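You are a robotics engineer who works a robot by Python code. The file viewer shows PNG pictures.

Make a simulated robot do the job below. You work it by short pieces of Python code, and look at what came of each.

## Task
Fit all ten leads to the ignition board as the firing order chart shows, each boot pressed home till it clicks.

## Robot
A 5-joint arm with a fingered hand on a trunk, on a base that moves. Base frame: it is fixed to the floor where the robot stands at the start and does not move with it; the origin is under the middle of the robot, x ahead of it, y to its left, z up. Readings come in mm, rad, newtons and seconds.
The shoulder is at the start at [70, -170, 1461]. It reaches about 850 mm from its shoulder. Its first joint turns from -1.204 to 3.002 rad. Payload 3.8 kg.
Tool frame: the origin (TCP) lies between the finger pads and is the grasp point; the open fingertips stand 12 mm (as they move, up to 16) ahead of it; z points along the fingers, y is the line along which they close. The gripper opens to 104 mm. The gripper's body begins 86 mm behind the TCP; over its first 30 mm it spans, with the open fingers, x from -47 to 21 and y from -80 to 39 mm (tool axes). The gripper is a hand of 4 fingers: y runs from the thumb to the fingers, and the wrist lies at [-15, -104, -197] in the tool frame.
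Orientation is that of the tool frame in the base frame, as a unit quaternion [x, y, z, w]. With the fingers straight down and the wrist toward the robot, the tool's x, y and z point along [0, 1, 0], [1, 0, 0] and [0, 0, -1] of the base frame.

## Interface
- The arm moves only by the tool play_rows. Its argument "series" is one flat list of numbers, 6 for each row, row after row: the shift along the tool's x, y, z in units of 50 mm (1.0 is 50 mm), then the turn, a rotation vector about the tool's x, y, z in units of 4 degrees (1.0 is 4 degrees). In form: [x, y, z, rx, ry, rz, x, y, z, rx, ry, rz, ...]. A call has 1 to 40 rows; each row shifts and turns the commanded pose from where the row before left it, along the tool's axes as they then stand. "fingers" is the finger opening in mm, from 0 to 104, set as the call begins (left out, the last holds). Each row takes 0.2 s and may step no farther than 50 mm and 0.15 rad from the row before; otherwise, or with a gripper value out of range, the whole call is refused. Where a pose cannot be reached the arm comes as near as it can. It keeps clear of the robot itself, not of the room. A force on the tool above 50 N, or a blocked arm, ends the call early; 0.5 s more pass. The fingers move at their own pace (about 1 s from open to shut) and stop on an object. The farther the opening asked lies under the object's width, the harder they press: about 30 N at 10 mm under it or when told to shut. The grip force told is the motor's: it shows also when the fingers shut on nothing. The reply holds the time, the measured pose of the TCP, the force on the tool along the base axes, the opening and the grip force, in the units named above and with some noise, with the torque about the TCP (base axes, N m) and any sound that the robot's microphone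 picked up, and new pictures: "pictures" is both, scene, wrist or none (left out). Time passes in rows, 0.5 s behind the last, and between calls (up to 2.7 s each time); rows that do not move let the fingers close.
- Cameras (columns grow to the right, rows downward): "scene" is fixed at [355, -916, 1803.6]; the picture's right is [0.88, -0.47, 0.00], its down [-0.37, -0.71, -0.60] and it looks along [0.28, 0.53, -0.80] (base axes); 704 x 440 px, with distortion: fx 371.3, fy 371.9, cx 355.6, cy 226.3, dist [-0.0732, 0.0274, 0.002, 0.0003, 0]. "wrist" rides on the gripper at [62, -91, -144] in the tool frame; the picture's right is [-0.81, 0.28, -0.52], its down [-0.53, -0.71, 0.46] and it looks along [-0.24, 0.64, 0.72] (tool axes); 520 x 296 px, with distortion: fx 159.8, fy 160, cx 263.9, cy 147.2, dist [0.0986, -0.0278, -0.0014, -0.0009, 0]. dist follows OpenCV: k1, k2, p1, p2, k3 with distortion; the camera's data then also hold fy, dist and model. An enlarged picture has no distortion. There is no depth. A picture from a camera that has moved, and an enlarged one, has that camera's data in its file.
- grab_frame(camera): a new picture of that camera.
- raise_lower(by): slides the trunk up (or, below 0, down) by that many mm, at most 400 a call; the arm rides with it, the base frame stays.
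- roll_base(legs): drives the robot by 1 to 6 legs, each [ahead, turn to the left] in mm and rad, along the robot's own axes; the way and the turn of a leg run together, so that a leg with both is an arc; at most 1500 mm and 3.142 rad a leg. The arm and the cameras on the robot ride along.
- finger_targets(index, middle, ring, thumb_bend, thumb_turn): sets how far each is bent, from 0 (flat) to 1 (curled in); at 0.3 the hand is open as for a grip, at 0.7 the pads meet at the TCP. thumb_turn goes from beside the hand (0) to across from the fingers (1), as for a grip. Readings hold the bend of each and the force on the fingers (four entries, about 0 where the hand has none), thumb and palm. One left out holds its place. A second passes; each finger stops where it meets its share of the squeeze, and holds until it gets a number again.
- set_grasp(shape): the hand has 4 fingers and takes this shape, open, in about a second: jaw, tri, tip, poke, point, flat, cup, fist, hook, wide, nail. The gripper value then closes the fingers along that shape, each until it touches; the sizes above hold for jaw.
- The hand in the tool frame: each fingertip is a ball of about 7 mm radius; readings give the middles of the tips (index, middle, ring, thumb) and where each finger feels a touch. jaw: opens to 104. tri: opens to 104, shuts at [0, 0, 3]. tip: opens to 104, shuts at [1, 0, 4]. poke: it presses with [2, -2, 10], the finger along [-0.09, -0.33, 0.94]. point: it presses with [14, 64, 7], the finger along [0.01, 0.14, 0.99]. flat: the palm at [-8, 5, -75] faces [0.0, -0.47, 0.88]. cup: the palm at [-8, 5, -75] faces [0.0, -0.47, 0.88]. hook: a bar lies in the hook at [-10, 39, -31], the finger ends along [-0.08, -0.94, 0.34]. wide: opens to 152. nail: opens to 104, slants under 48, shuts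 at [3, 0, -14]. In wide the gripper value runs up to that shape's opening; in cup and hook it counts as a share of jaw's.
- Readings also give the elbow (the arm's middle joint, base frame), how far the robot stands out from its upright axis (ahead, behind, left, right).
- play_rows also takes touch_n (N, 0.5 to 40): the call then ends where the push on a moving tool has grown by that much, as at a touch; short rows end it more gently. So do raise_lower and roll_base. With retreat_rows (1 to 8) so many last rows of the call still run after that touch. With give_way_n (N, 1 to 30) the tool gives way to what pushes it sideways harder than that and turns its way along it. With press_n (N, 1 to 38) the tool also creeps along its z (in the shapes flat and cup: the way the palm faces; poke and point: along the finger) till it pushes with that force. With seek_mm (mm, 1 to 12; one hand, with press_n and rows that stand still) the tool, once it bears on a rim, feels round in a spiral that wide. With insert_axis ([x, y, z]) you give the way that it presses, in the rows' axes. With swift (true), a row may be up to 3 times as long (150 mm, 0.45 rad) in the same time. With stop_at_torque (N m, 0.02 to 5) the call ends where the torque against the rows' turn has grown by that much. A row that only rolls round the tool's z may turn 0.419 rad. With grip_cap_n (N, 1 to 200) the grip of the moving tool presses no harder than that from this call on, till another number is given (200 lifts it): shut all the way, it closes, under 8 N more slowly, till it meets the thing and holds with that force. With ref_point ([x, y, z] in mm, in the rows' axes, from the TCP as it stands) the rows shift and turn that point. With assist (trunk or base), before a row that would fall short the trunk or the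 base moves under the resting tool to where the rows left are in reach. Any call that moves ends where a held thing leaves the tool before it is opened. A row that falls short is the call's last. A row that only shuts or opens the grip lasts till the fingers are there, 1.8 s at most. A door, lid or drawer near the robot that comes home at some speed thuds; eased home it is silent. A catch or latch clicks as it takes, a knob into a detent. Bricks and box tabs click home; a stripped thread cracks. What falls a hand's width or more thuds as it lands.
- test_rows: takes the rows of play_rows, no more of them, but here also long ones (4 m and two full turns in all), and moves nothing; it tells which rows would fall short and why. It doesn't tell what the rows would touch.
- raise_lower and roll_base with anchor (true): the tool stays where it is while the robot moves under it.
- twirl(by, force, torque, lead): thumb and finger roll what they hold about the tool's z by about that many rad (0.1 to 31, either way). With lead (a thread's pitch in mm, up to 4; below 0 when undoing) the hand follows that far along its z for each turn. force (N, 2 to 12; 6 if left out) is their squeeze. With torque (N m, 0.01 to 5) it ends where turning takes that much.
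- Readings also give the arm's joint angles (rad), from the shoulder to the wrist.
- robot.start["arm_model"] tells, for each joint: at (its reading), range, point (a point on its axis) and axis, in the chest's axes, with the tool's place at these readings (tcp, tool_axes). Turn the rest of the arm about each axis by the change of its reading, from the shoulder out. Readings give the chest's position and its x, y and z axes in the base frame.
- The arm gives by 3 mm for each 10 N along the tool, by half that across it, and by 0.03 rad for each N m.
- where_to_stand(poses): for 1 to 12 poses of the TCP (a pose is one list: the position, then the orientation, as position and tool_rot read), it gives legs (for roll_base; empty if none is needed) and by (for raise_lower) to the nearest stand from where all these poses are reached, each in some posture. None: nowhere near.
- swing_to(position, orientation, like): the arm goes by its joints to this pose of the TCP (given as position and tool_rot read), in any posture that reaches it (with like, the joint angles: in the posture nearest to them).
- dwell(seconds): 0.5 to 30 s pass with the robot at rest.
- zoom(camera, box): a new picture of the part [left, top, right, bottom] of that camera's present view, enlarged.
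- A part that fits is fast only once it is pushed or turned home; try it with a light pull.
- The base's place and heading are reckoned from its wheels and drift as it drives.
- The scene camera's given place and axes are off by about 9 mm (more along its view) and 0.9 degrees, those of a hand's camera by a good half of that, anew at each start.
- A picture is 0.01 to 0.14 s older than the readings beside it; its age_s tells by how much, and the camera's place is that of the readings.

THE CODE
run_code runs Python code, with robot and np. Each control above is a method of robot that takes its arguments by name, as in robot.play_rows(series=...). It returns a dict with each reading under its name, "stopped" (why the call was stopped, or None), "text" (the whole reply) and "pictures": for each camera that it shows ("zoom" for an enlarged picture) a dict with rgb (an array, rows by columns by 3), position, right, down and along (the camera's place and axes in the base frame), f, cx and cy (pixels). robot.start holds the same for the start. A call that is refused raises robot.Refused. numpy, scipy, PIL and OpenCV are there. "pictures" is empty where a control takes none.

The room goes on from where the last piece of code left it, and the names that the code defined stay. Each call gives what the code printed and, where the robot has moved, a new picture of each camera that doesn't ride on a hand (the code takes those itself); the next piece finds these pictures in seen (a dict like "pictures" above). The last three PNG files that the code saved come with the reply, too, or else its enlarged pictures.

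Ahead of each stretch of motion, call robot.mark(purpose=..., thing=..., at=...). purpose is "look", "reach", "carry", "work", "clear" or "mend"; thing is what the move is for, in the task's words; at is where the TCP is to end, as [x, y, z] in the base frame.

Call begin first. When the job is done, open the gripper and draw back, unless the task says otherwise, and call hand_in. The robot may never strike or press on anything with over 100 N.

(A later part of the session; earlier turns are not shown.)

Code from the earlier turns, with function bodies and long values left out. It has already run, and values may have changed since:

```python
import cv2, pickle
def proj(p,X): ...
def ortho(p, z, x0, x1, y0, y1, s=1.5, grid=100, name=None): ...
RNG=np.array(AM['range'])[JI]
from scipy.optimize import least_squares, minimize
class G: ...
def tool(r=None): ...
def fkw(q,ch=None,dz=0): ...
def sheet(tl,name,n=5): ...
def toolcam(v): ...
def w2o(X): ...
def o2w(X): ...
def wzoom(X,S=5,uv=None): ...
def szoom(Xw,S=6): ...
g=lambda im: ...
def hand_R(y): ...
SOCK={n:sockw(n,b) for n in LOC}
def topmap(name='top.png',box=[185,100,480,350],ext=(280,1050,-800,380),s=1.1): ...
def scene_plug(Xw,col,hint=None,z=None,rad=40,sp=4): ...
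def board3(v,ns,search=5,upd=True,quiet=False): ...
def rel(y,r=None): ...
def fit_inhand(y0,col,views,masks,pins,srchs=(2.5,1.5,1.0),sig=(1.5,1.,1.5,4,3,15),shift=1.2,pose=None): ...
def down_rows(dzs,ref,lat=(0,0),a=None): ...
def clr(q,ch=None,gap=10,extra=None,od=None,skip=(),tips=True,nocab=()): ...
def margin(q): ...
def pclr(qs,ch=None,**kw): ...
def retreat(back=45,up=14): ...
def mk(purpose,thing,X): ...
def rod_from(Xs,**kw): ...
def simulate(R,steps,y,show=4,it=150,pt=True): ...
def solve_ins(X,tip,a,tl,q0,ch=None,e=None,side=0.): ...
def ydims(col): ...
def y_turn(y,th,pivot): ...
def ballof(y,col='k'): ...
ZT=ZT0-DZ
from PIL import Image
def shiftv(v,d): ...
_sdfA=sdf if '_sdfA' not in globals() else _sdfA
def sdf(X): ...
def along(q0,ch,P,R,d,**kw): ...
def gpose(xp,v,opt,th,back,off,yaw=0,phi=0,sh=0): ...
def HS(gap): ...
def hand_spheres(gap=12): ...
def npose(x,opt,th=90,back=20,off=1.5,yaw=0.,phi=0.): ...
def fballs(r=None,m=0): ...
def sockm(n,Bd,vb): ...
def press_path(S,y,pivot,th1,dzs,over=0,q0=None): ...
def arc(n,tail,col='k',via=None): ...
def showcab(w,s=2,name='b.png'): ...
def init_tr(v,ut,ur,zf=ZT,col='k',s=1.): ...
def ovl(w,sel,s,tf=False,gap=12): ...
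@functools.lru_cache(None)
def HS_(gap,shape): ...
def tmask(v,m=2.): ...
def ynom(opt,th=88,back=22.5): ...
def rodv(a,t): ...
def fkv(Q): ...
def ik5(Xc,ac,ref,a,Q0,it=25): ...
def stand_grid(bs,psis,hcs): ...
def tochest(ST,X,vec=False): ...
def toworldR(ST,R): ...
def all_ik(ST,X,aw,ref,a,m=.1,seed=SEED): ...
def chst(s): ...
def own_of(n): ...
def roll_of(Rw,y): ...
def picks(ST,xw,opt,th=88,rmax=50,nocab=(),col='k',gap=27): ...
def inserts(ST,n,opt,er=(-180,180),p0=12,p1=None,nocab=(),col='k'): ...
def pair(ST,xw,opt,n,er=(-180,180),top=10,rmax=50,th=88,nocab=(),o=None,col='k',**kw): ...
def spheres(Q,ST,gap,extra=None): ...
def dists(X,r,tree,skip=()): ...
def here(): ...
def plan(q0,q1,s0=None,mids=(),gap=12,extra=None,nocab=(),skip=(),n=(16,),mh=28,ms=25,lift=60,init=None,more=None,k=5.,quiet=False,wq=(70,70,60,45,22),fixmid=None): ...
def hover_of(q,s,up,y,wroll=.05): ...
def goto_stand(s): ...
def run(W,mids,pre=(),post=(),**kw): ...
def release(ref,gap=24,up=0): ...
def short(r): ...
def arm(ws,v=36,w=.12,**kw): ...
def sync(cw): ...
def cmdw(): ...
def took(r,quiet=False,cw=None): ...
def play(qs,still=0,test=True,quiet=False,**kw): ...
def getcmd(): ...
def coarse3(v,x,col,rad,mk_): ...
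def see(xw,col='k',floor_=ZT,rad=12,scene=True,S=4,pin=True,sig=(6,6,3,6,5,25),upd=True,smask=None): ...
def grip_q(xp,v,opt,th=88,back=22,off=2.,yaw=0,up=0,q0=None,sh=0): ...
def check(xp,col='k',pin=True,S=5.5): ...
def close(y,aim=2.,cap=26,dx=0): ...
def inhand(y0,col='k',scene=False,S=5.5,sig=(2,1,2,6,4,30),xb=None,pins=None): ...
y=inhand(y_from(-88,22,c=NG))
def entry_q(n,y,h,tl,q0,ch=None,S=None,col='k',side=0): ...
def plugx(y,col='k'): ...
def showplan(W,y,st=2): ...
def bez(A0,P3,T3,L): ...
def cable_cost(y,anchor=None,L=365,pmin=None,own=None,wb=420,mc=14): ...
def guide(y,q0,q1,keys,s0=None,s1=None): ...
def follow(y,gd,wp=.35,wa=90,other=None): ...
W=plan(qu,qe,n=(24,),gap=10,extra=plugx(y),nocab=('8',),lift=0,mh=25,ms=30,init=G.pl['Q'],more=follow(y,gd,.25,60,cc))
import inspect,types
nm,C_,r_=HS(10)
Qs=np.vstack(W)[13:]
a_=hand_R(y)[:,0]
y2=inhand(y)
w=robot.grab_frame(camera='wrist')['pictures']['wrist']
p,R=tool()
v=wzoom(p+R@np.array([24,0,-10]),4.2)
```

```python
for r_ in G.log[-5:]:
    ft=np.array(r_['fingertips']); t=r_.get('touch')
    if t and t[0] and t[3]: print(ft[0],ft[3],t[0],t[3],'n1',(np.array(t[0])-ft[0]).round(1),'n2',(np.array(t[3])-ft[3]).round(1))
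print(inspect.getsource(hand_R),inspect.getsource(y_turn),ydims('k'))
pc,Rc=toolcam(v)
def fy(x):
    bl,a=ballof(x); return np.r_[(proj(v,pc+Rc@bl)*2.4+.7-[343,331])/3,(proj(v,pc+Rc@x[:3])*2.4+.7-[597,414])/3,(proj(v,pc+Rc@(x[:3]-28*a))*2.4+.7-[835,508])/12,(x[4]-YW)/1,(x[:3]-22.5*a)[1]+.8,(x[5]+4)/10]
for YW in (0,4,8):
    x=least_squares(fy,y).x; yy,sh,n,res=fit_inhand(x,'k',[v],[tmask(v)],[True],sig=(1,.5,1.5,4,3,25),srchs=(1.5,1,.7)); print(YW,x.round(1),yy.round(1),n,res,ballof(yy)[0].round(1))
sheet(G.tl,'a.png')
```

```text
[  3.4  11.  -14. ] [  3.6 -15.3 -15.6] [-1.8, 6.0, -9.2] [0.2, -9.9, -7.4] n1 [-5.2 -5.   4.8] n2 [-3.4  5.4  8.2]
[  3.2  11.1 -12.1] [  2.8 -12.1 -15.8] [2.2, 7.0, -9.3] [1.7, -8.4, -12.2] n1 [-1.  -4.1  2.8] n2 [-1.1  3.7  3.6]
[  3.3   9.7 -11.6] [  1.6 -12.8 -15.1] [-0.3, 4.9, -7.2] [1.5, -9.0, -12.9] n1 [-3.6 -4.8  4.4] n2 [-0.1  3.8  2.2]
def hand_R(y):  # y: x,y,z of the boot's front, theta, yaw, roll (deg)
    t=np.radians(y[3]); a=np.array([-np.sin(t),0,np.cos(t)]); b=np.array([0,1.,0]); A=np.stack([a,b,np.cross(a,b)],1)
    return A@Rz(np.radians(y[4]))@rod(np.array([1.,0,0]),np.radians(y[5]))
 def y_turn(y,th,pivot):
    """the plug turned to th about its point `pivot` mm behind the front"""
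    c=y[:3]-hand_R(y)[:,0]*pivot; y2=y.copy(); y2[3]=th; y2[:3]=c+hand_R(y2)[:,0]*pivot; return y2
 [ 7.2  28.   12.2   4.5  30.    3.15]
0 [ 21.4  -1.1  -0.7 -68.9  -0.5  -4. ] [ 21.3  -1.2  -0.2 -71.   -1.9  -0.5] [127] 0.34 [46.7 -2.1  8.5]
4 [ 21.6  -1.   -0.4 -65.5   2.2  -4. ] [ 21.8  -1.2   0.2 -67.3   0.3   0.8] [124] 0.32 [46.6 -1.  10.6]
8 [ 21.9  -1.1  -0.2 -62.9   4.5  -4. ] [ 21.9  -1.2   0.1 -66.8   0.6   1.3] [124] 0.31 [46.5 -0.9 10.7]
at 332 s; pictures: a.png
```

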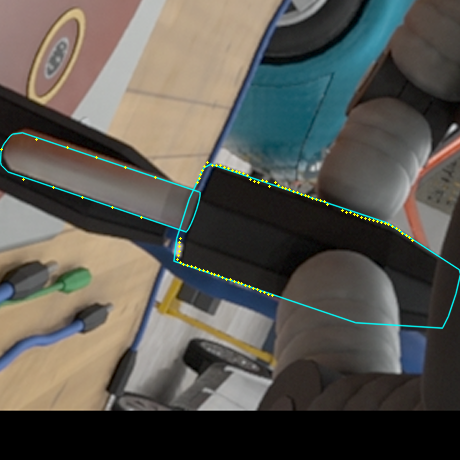

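```python
y=np.array([21.8,-1.2,.1,-67.1,.5,1.])
vb=wzoom(w2o(SOCK['C'])*.5+w2o(SOCK['T4'])*.5,4.); Bd,xb=board3(vb,['T8','T4','T3','C','T2','T6','T7','T5'],upd=True)
S=sockm('T8',Bd,vb); bl,a=ballof(y); pm,Rm=cmdw(); print('S',S,'ball now',pm+Rm@bl,'dir',Rm@a,'T1',sockm('T1',Bd,vb))
for tl in (0,-5,-10):
    q6,e=entry_q('T8',y,7+3.15,tl,G.q,S=S); print(tl,q6,e,clr(q6,gap=10,nocab=()),np.degrees(np.arcsin(-fkw(q6)[1][2,2])))
im=cv2.resize(g(vb['rgb']),None,fx=2.4,fy=2.4,interpolation=cv2.INTER_CUBIC)
for n in Bd:
    u=proj(vb,Bd[n])*2.4+.7; cv2.circle(im,(int(u[0]),int(u[1])),3,(0,255,255),-1)
Image.fromarray(im).save('a.png')
```

```text
board [-0.1  0.4  1.4  0.8 -2.4  1.5] [('T8', 5839, 0.4), ('T4', 17120, 0.3), ('C', 7028, 0.2), ('T6', 8590, 22.9), ('T7', 3896, 0.1), ('T5', 4990, 0.5)]
S [ 614.05 -512.96  945.86] ball now [ 623.83 -494.43  963.55] dir [ 0.11 -0.03 -0.99] T1 [ 623.14 -478.94  945.76]
0 [-0.88  1.    0.78  1.55 -0.73] 51.24686787864444 ((28.7, 'idx0', 'boot T1'), (28.0, 'idx0', '1')) 22.899080947963505
-5 [-0.94  1.05  0.86  1.48 -0.68] 52.868780035014666 ((25.3, 'idx0', 'boot T1'), (24.3, 'idx0', '1')) 27.89894531692459
-10 [-0.99  1.11  0.92  1.41 -0.63] 54.32614080341972 ((21.8, 'idx0', 'boot T1'), (20.6, 'idx0', '1')) 32.898796510714625
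at 332 s; pictures: a.png
```

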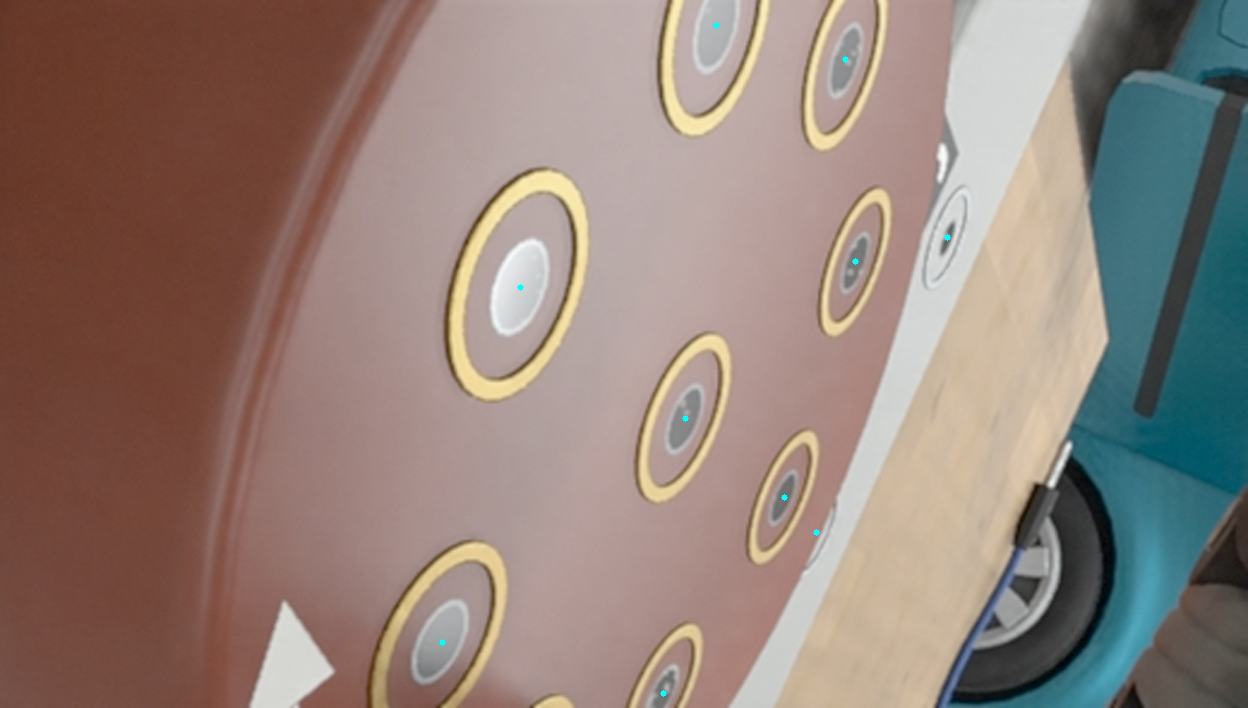

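```python
q12,e=entry_q('T8',y,14,0,G.q,S=S); q6,e=entry_q('T8',y,7,0,q12,S=S)
arm([q12,q6],v=14,w=.07,still=1)
def meas2(n,y,names,col='k',S_=4.2,sig=(1,.5,1.5,4,2,25)):
    p,R=tool(); bl,a=ballof(y,col); B=y[3]<0
    v=wzoom(p+R@(y[:3]+a*(4 if B else -4)),S_); yy,sh,nn,res=fit_inhand(y,col,[v],[tmask(v)],[B],sig=sig,srchs=(2.2,1.4,1,.7)); t1=G.tl
    c=np.mean([w2o(SOCK[m]) for m in names],0); vb=wzoom(.5*c+.5*w2o(SOCK[n]),3.6); Bd,xb=board3(vb,names,upd=True); S=sockm(n,Bd,vb); pm,Rm=cmdw(); bl,a=ballof(yy,col)
    print('y',yy.round(1),nn,res,'ball-S',(pm+Rm@bl-S).round(1),'dir',(Rm@a).round(2)); sheet(t1,'a.png'); G.v=v; G.vb=vb; G.Bd=Bd
    return yy,S
y,S=meas2('T8',y,['T8','T4','C','T7','T5','T3'])
v=G.v; Image.fromarray(cv2.resize(g(v['rgb']),None,fx=2.4,fy=2.4,interpolation=cv2.INTER_CUBIC)).save('b.png')
```

```text
t 333.7 stop None pos [ 617.8 -505.8  997.4] F [-0.3, 0.7, 0.0] M [0.01, -0.01, -0.01] gap 6.2 grip 26.2 hc 1448.6 psi 52.5 {'touch': [[-0.2, 5.4, -8.5], None, None, [0.9, -8.4, -13.0]]}
board [ 0.   0.5  1.4  0.8  1.8 -1.3] [('T8', 2259, 0.1), ('T4', 5111, 0.0), ('C', 2917, 0.2), ('T7', 1212, 0.1), ('T5', 2044, 0.1)]
y [ 21.2  -1.2  -0.3 -69.5   0.7  -3.3] [80] 0.38 ball-S [-1.1 -2.4  5.9] dir [-0.03 -0.03 -1.  ]
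at 334 s; pictures: scene, a.png, b.png
```

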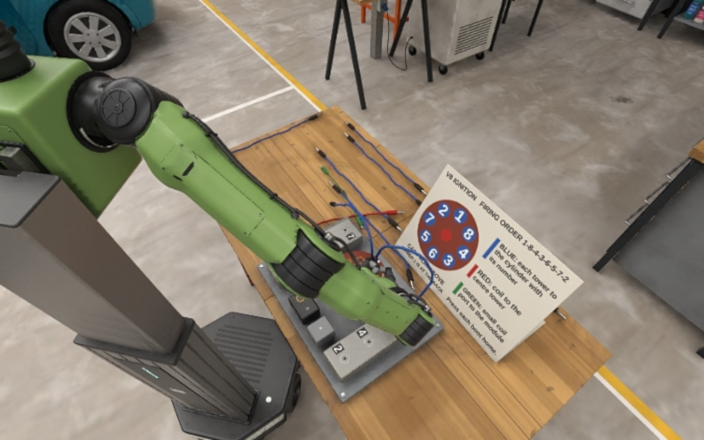

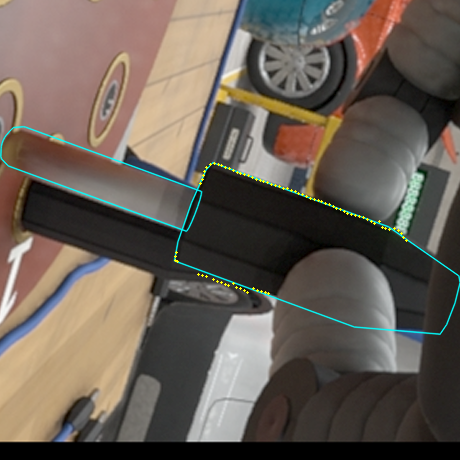

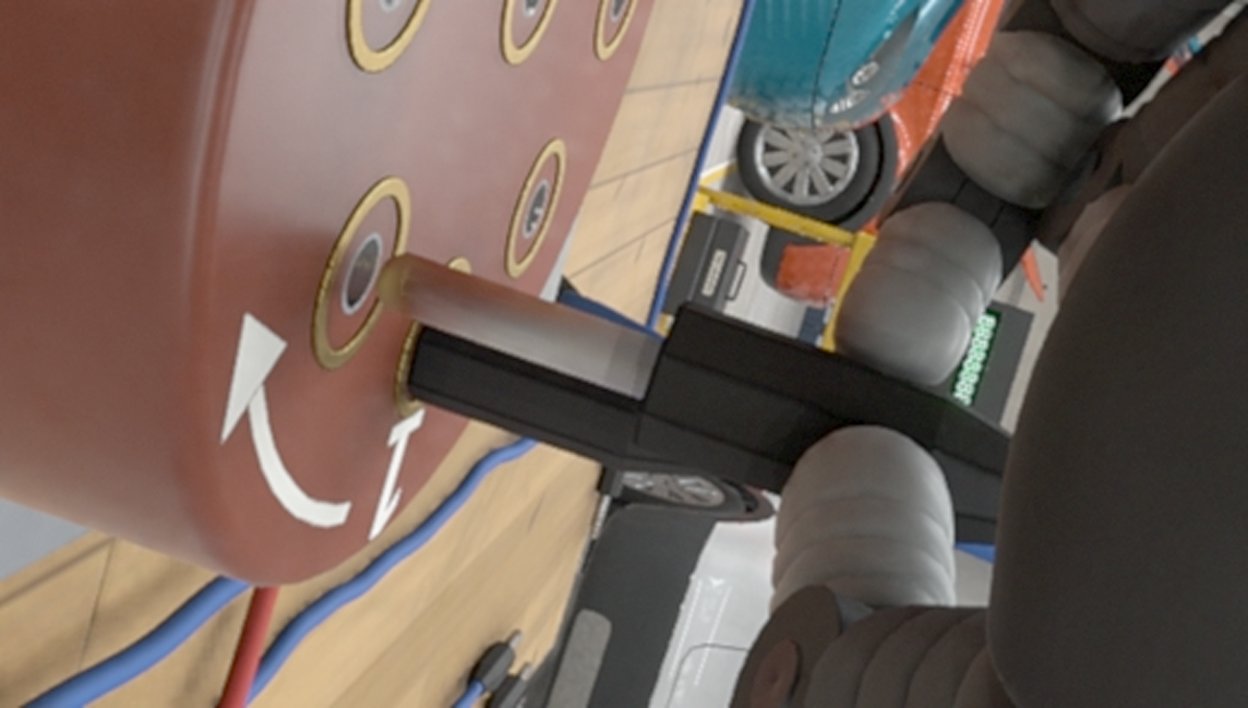

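```python
mk('work','press the blue lead boot home in tower 8',fkw(G.q)[0]-[0,0,32])
bl,a=ballof(y); q=G.q; qs=[]
for h in (5.2,4.0,2,0,-2,-4.5):
    q,_,e,er=solve_ins(S+[0,0,h],bl,a,0,q); qs.append(q)
r=play(qs,touch_n=4,test=False); p,R=tool(); print(r['text'][-300:] if r['stopped'] else '')
pm,Rm=cmdw(); print((pm+Rm@bl-S).round(1))
p,R=tool(); v=wzoom(p+R@(y[:3]+a*4),4.2); Image.fromarray(cv2.resize(g(v['rgb']),None,fx=2.4,fy=2.4,interpolation=cv2.INTER_CUBIC)).save('b.png')
```

```text
t 335.5 stop None pos [ 617.8 -505.4  988.5] F [0.0, 0.4, 0.3] M [0.0, 0.01, -0.02] gap 6.8 grip 25.8 hc 1448.6 psi 52.5 {'touch': [[0.5, 5.1, -7.5], None, None, [2.1, -8.8, -13.1]]}

[-0.1  0.  -4.4]
at 336 s; pictures: scene, b.png
```

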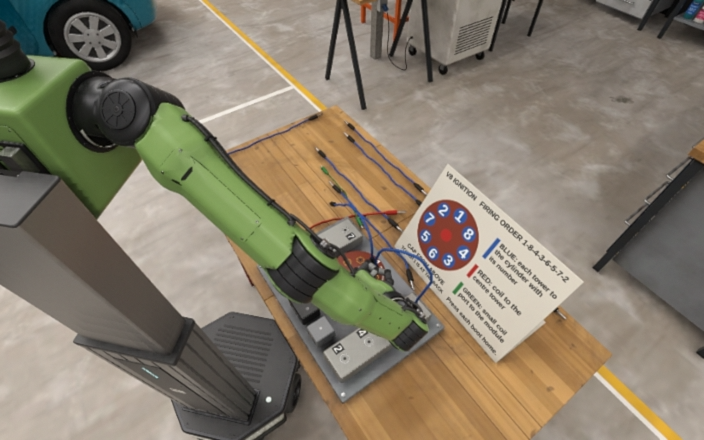

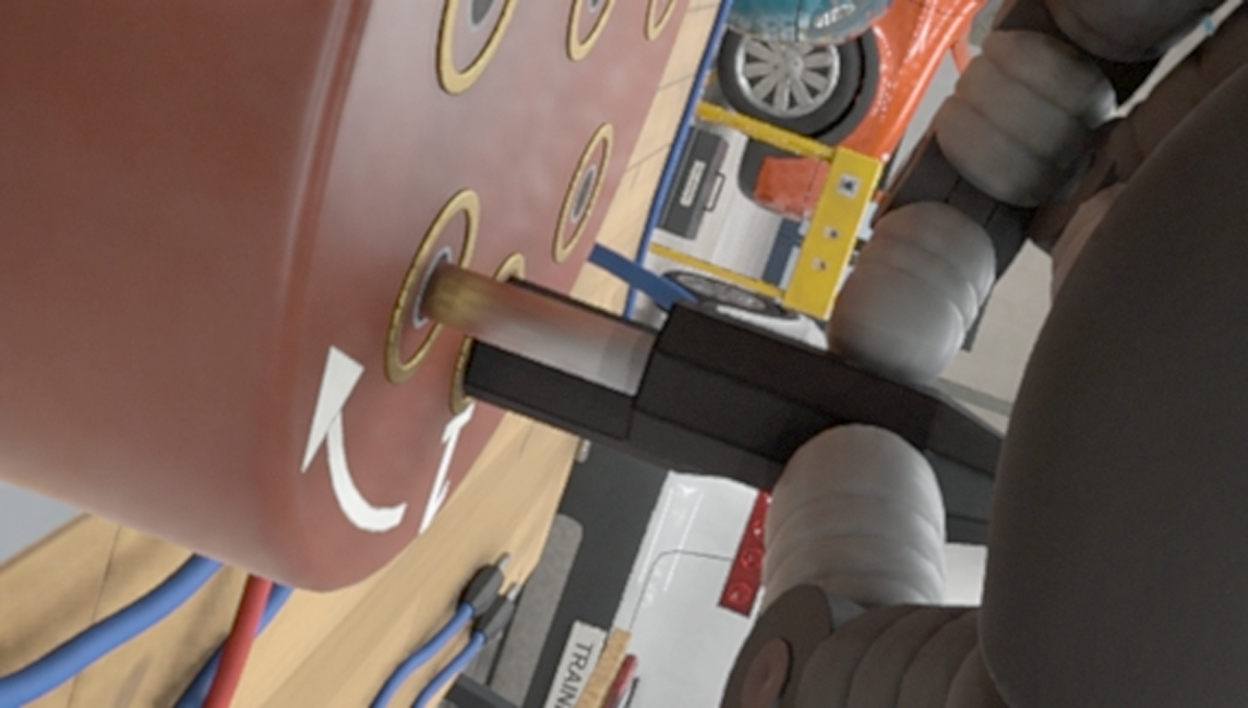

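```python
qs,y2=press_path(S,y,22.5,y[3],np.arange(3,28.5,2.5)); print(pclr(qs,gap=10,skip=('boot T8',)))
r=play(qs,touch_n=22,test=False); print(r['text'][-260:])
pm,Rm=cmdw(); p,R=tool(); v=wzoom(p+R@(y[:3]-a*2),4.2); Image.fromarray(cv2.resize(g(v['rgb']),None,fx=2.4,fy=2.4,interpolation=cv2.INTER_CUBIC)).save('b.png'); print((pm+Rm@y[:3]-S).round(1))
```

```text
((6.6, 'idx2', 'cap', 10), (26.7, 'idx0', '1', 0))
t 338.2 stop None pos [ 617.8 -505.8  964.9] F [1.7, 0.7, 16.9] M [-0.07, 0.12, 0.01] gap 6.9 grip 26.2 hc 1449.9 psi 52.5 {'touch': [[-0.1, 5.3, -7.4], None, None, [1.5, -9.1, -12.9]], 'heard': 'snap'}
el left (down, up): [-902.0, 38.0]
robot x, y, heading: [94.8, -296.5, 0.918]
stands out: [272.0, 272.0, 309.0, 669.0]
chest position: [96.1, -293.8, 1449.9]
chest axes: [[0.6091, 0.7931, 0.0003], [-0.7931, 0.6091, -0.0016], [-0.0014, 0.0007, 1.0]]
heard: snap
[-0.4  0.3 -4.7]
at 338 s; pictures: scene, b.png
```

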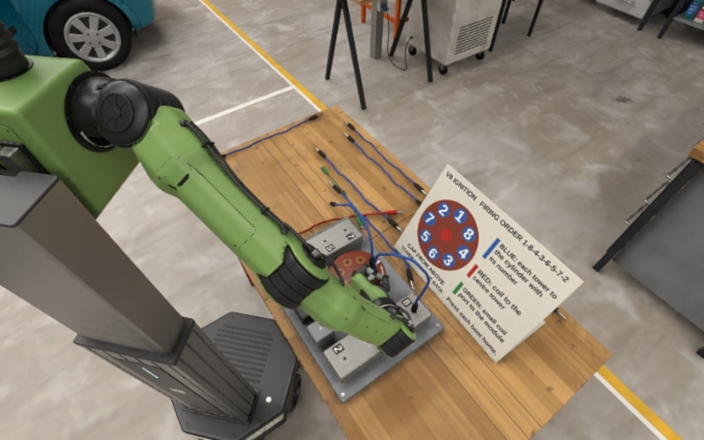

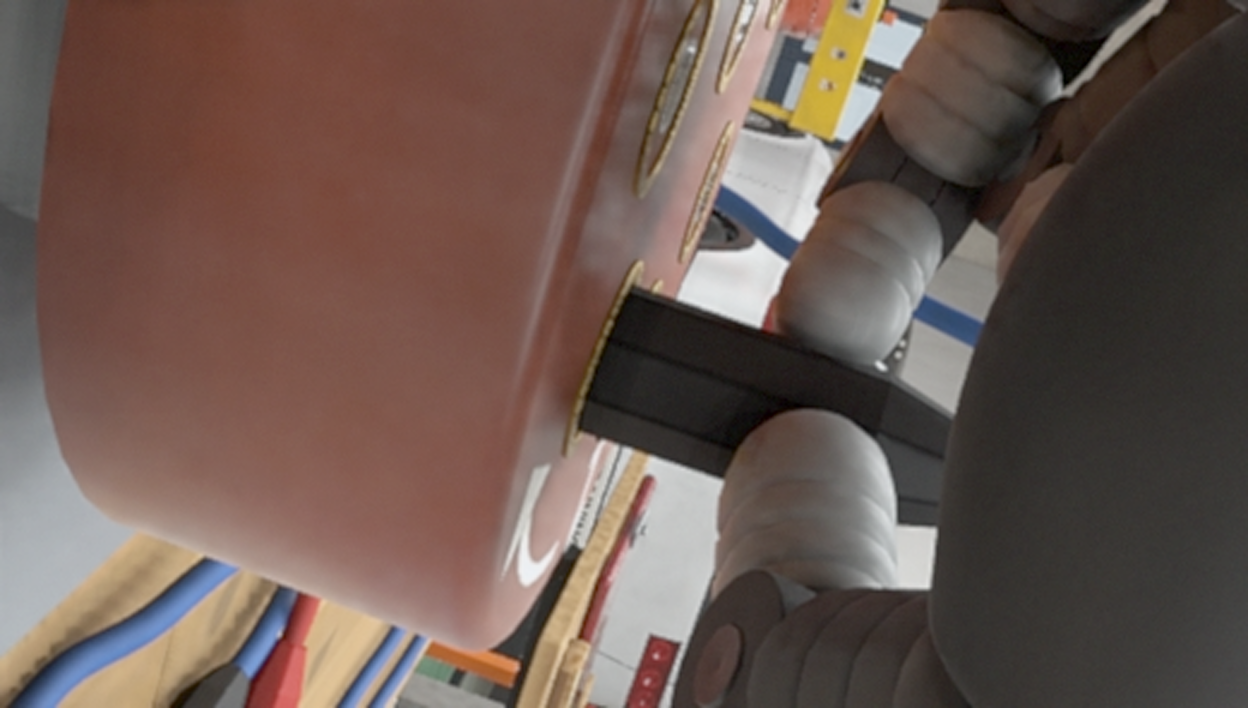

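```python
ref=y[:3]-22.5*hand_R(y)[:,0]
r=play(down_rows([-3,-5.5,-7],ref),still=2,test=False)
p,R=tool(); v=wzoom(p+R@(y[:3]-a*2),4.2); Image.fromarray(cv2.resize(g(v['rgb']),None,fx=1.6,fy=1.6,interpolation=cv2.INTER_CUBIC)).save('b.png')
```

```text
t 339.2 stop None pos [ 618.5 -505.6  965.4] F [-1.9, 1.8, -8.9] M [0.09, -0.03, -0.06] gap 6.9 grip 26.2 hc 1449.1 psi 52.5 {'mean force': [-1.38, 1.55, -7.26], 'touch': [[0.9, 6.2, -6.9], None, None, [1.1, -8.8, -12.3]]}
at 339 s; pictures: scene, b.png
```

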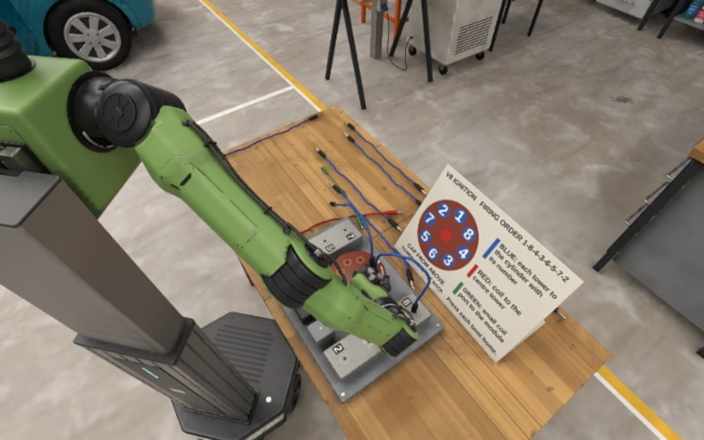

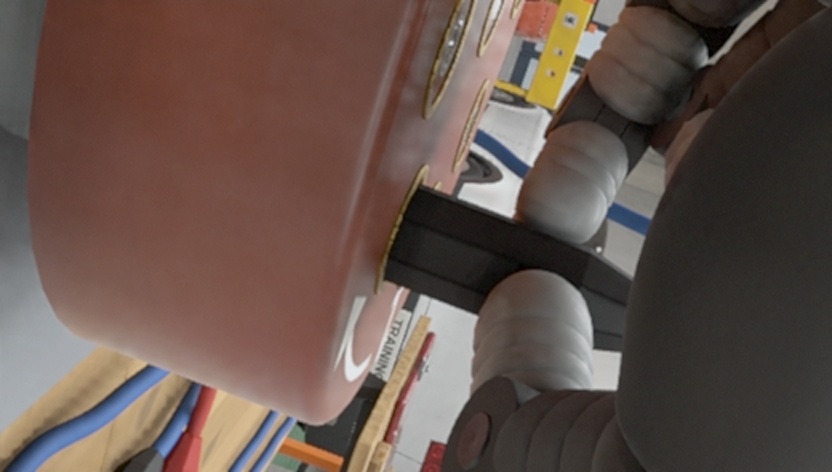

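```python
mk('clear','blue lead in tower 8',fkw(G.q)[0]+[-25,-30,28])
release(ref); G.done.append('T8'); G.cab['8']=arc('c8','T8')
ws=retreat(40,22); print(pclr(ws,gap=24)); arm(ws,v=22)
topmap('a.png')
v=szoom(np.array([660,-540,1030]),4.); showcab(v,1.6,'b.png')
```

```text
((14.1, 'idx0', 'boot T8', 0), (16.9, 'idx0', '8', 0))
t 341.3 stop None pos [ 589.4 -532.3  995.5] F [0.4, -0.4, -0.2] M [-0.01, 0.0, 0.02] gap 23.9 grip 0.1 hc 1448.6 psi 52.5 
at 341 s; pictures: scene, a.png, b.png
```

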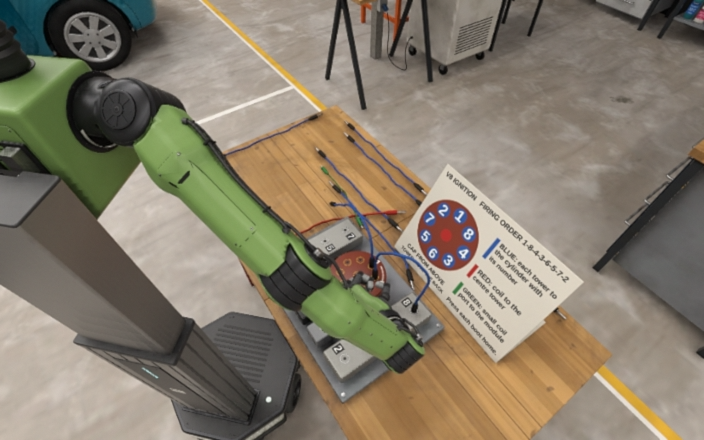

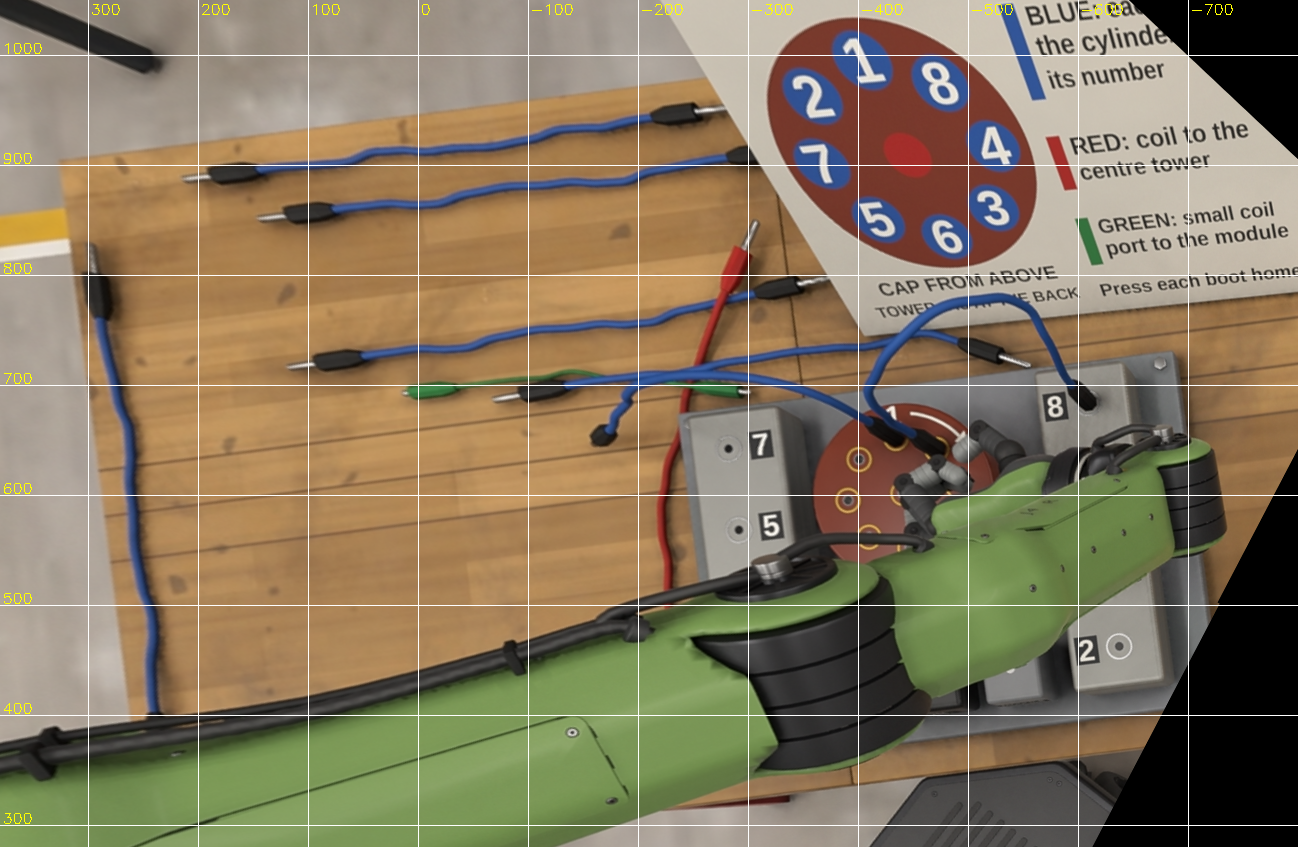

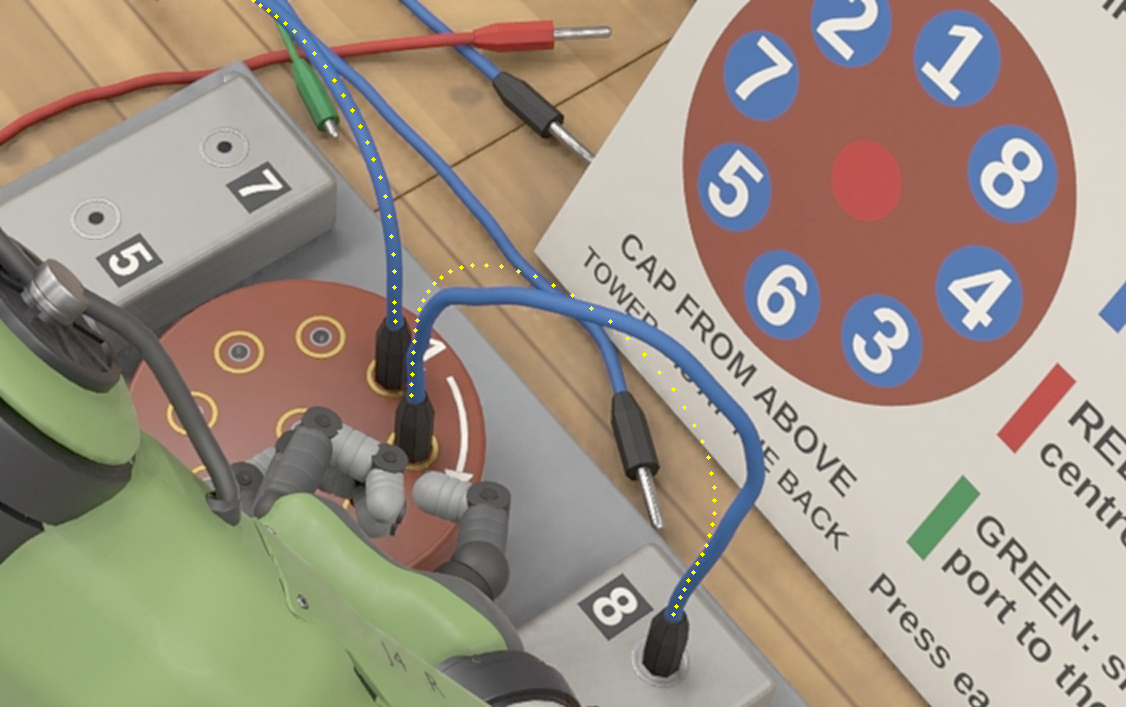

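```python
v=szoom(np.array([700,-120,865]),6); Image.fromarray(cv2.resize(g(v['rgb']),None,fx=1.8,fy=1.8,interpolation=cv2.INTER_CUBIC)).save('a.png')
ortho(G.M,ZT+5,600,860,-380,140,s=2.6,name='b.png')
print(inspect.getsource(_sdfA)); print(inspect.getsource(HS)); nm,C_,r_=HS(27); print([(n,c.round().tolist(),float(r)) for n,c,r in zip(nm,C_,r_)])
```

```text
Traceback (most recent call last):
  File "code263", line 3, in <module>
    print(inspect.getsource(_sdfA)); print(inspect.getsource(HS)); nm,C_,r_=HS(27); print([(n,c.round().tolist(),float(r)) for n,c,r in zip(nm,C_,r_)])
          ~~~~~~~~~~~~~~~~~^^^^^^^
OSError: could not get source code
at 341 s; pictures: a.png, b.png
```

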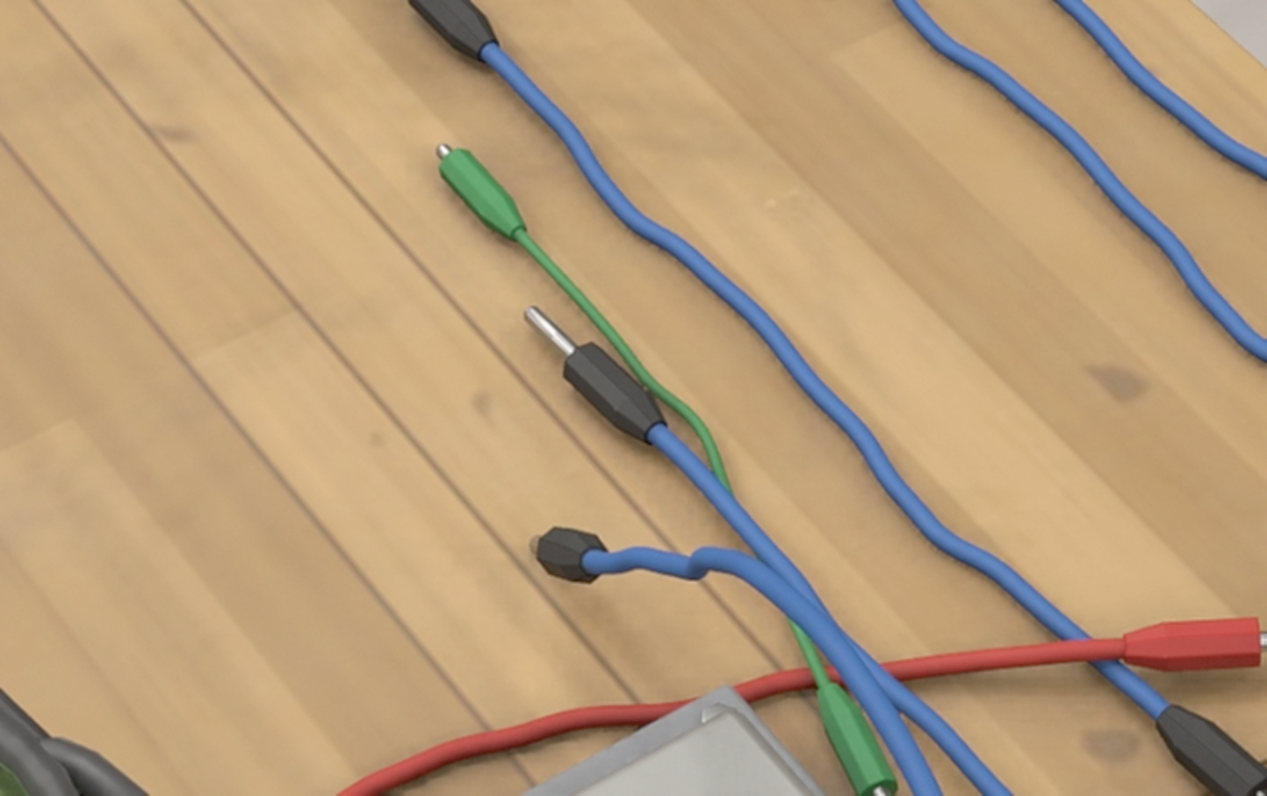

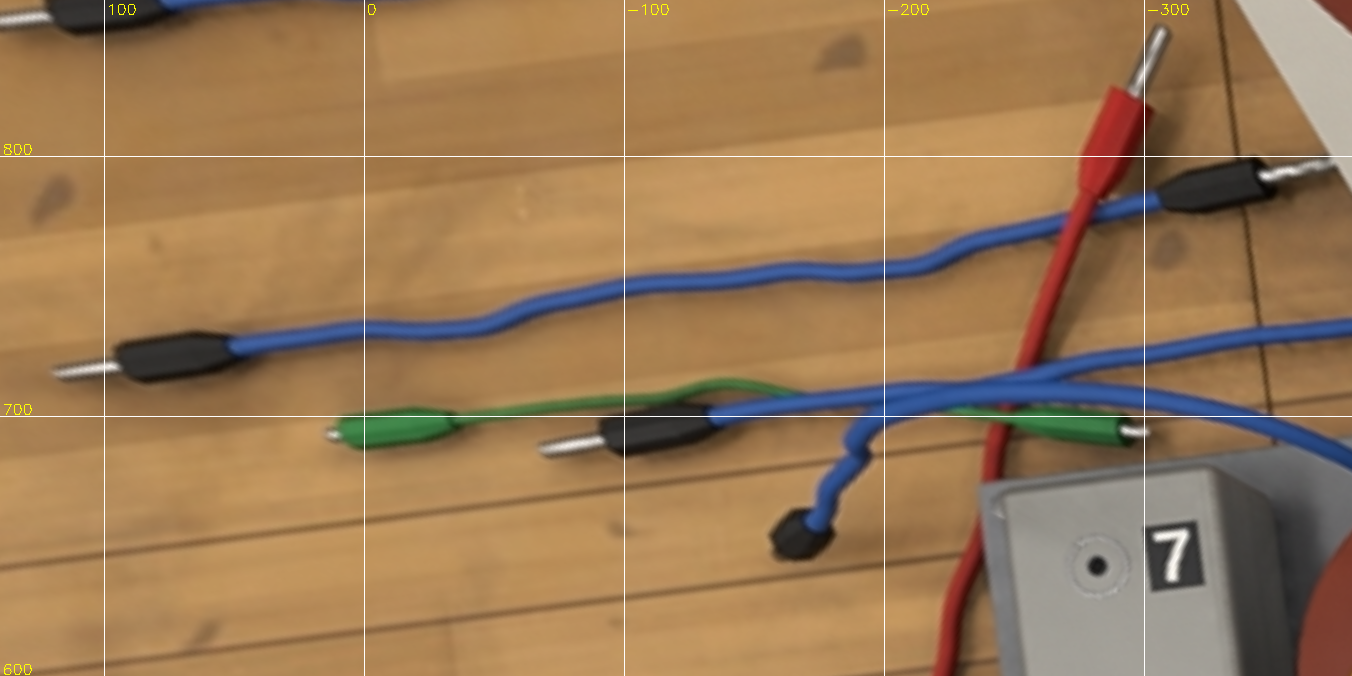

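```python
nm,C_,r_=HS(27); print([(n,c.round().tolist(),float(r)) for n,c,r in zip(nm,C_,r_)]); print(RNG, G.last['fingertips'])
```

```text
[('idx0', [2.0, 20.0, -14.0], 6.8), ('idx0', [2.0, 28.0, -13.0], 7.3), ('idx1', [3.0, 36.0, -13.0], 7.8), ('idx1', [4.0, 42.0, -18.0], 8.3), ('idx2', [6.0, 49.0, -23.0], 8.8), ('idx2', [8.0, 41.0, -40.0], 10.15), ('idx3', [11.0, 33.0, -58.0], 11.5), ('mid0', [-9.0, -4.0, -47.0], 7.0), ('mid1', [-9.0, 6.0, -33.0], 8.0), ('mid2', [-10.0, 20.0, -32.0], 8.5), ('mid3', [-10.0, 33.0, -31.0], 9.0), ('mid4', [-11.0, 31.0, -60.0], 11.5), ('ring0', [-25.0, -7.0, -55.0], 7.0), ('ring1', [-26.0, 2.0, -41.0], 8.0), ('ring2', [-28.0, 18.0, -38.0], 8.5), ('ring3', [-30.0, 33.0, -37.0], 9.0), ('ring4', [-33.0, 27.0, -64.0], 12.0), ('th0', [2.0, -21.0, -14.0], 7.6), ('th0', [2.0, -30.0, -15.0], 8.149999999999999), ('th1', [1.0, -39.0, -15.0], 8.7), ('th1', [0.0, -41.0, -29.0], 10.1), ('th2', [-1.0, -43.0, -43.0], 11.5), ('th2', [-2.0, -35.0, -52.0], 14.25), ('th3', [-3.0, -28.0, -62.0], 17.0), ('palm', [-13.0, 8.0, -86.0], 32.0), ('palm2', [-13.0, -25.0, -106.0], 33.0), ('palm3', [-15.0, -50.0, -128.0], 36.0), ('flange', [-15.0, -71.0, -153.0], 42.0), ('wrist', [-15.0, -104.0, -197.0], 47.0), ('cam', [66.0, -99.0, -152.0], 19.0), ('stalk', [38.0, -98.0, -165.0], 12.0)]
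[[-1.15  2.97]
 [-0.4   2.57]
 [ 0.03  2.51]
 [-2.01  2.01]
 [-3.    3.  ]] [[3.2, 20.2, -13.8], [-8.9, -4.3, -48.2], [-24.9, -6.5, -56.1], [1.8, -20.6, -14.9]]
at 341 s; pictures: none, as the robot has not moved
```

```python
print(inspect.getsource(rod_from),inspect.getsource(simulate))
XL={}
for n,(xy,h) in dict(B4=((693,-110),100),B5=((721,72),101),B6=((856,100),98),B7=((892,168),95),B1f=((785,292),8)).items():
    XL[n]=scene_plug(xy,'k',hint=h)
bline=lambda t:np.array([104,-290.])+t*np.array([-.127,.992])
def tpicks(ST,xw,opt,th=75,roll=0,tol=4,col='k',**kw):
    PK=picks(ST,xw,opt,th,60,col=col,**kw); return [(s,a) for s,L_ in zip(ST,PK) for a in L_ if abs(a['roll']-roll)<=tol]
for t in (0,150,300):
    ST=stand_grid([bline(t)],np.arange(-40,111,3.),[1450,1350,1250])
    for n in ('B4','B5','B6','B7','B1f'):
        x=XL[n].copy(); x[2]+=3
        o=tpicks(ST,x,'B',tol=5); o.sort(key=lambda sa:-margin(sa[1]['q'])+abs(sa[1]['roll'])*.01)
        print(t,n,len(o),[(s[2:].round().tolist(),a['q'].round(2).tolist(),a['roll']) for s,a in o[:2]])
```

```text
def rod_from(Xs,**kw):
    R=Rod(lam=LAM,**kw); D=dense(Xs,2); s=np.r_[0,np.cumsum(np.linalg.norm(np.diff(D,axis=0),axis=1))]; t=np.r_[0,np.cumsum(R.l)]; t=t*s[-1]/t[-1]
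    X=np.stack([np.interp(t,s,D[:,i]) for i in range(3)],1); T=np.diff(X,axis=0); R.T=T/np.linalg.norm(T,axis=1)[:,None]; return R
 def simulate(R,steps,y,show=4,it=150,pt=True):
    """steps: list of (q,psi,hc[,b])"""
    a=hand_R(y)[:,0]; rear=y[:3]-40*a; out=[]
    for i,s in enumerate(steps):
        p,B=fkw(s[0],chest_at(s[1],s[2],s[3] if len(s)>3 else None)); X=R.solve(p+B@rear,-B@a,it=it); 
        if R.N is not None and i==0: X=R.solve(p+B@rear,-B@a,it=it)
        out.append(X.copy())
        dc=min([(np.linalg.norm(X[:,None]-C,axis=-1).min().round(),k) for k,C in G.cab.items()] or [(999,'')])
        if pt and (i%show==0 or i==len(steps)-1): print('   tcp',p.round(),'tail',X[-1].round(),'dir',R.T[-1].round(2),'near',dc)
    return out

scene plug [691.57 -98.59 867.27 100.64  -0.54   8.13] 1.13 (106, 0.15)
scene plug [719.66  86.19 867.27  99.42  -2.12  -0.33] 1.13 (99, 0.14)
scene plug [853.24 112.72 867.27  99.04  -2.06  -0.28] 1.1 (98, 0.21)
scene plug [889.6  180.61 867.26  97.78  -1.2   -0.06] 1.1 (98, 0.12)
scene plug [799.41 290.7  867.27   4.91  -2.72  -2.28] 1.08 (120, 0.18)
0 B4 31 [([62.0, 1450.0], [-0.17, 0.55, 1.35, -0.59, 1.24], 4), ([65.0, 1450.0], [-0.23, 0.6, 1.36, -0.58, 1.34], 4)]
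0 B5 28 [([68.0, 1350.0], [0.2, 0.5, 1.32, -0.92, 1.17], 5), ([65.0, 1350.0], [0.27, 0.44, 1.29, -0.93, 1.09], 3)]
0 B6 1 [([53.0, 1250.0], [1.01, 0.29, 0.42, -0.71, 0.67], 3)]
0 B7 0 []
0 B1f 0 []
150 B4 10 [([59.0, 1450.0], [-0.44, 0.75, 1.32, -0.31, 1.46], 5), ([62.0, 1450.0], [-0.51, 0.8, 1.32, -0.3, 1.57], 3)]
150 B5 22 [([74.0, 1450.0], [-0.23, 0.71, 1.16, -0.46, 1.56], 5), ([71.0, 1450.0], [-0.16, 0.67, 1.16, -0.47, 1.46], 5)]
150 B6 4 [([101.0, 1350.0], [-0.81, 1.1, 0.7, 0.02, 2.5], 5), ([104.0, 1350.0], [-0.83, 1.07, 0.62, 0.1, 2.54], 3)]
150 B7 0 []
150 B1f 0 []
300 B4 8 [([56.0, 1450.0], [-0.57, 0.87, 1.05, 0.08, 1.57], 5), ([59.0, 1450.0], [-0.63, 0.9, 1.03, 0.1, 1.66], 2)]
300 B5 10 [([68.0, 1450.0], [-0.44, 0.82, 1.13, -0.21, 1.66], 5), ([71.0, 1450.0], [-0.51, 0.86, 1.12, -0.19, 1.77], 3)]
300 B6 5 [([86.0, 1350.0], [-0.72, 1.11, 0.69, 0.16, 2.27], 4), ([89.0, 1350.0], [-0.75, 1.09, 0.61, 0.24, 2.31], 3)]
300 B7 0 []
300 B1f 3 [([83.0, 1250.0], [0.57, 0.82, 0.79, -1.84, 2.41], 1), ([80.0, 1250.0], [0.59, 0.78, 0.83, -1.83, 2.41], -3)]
at 341 s; pictures: 893_zoom.png, 894_zoom.png, 895_zoom.png
```

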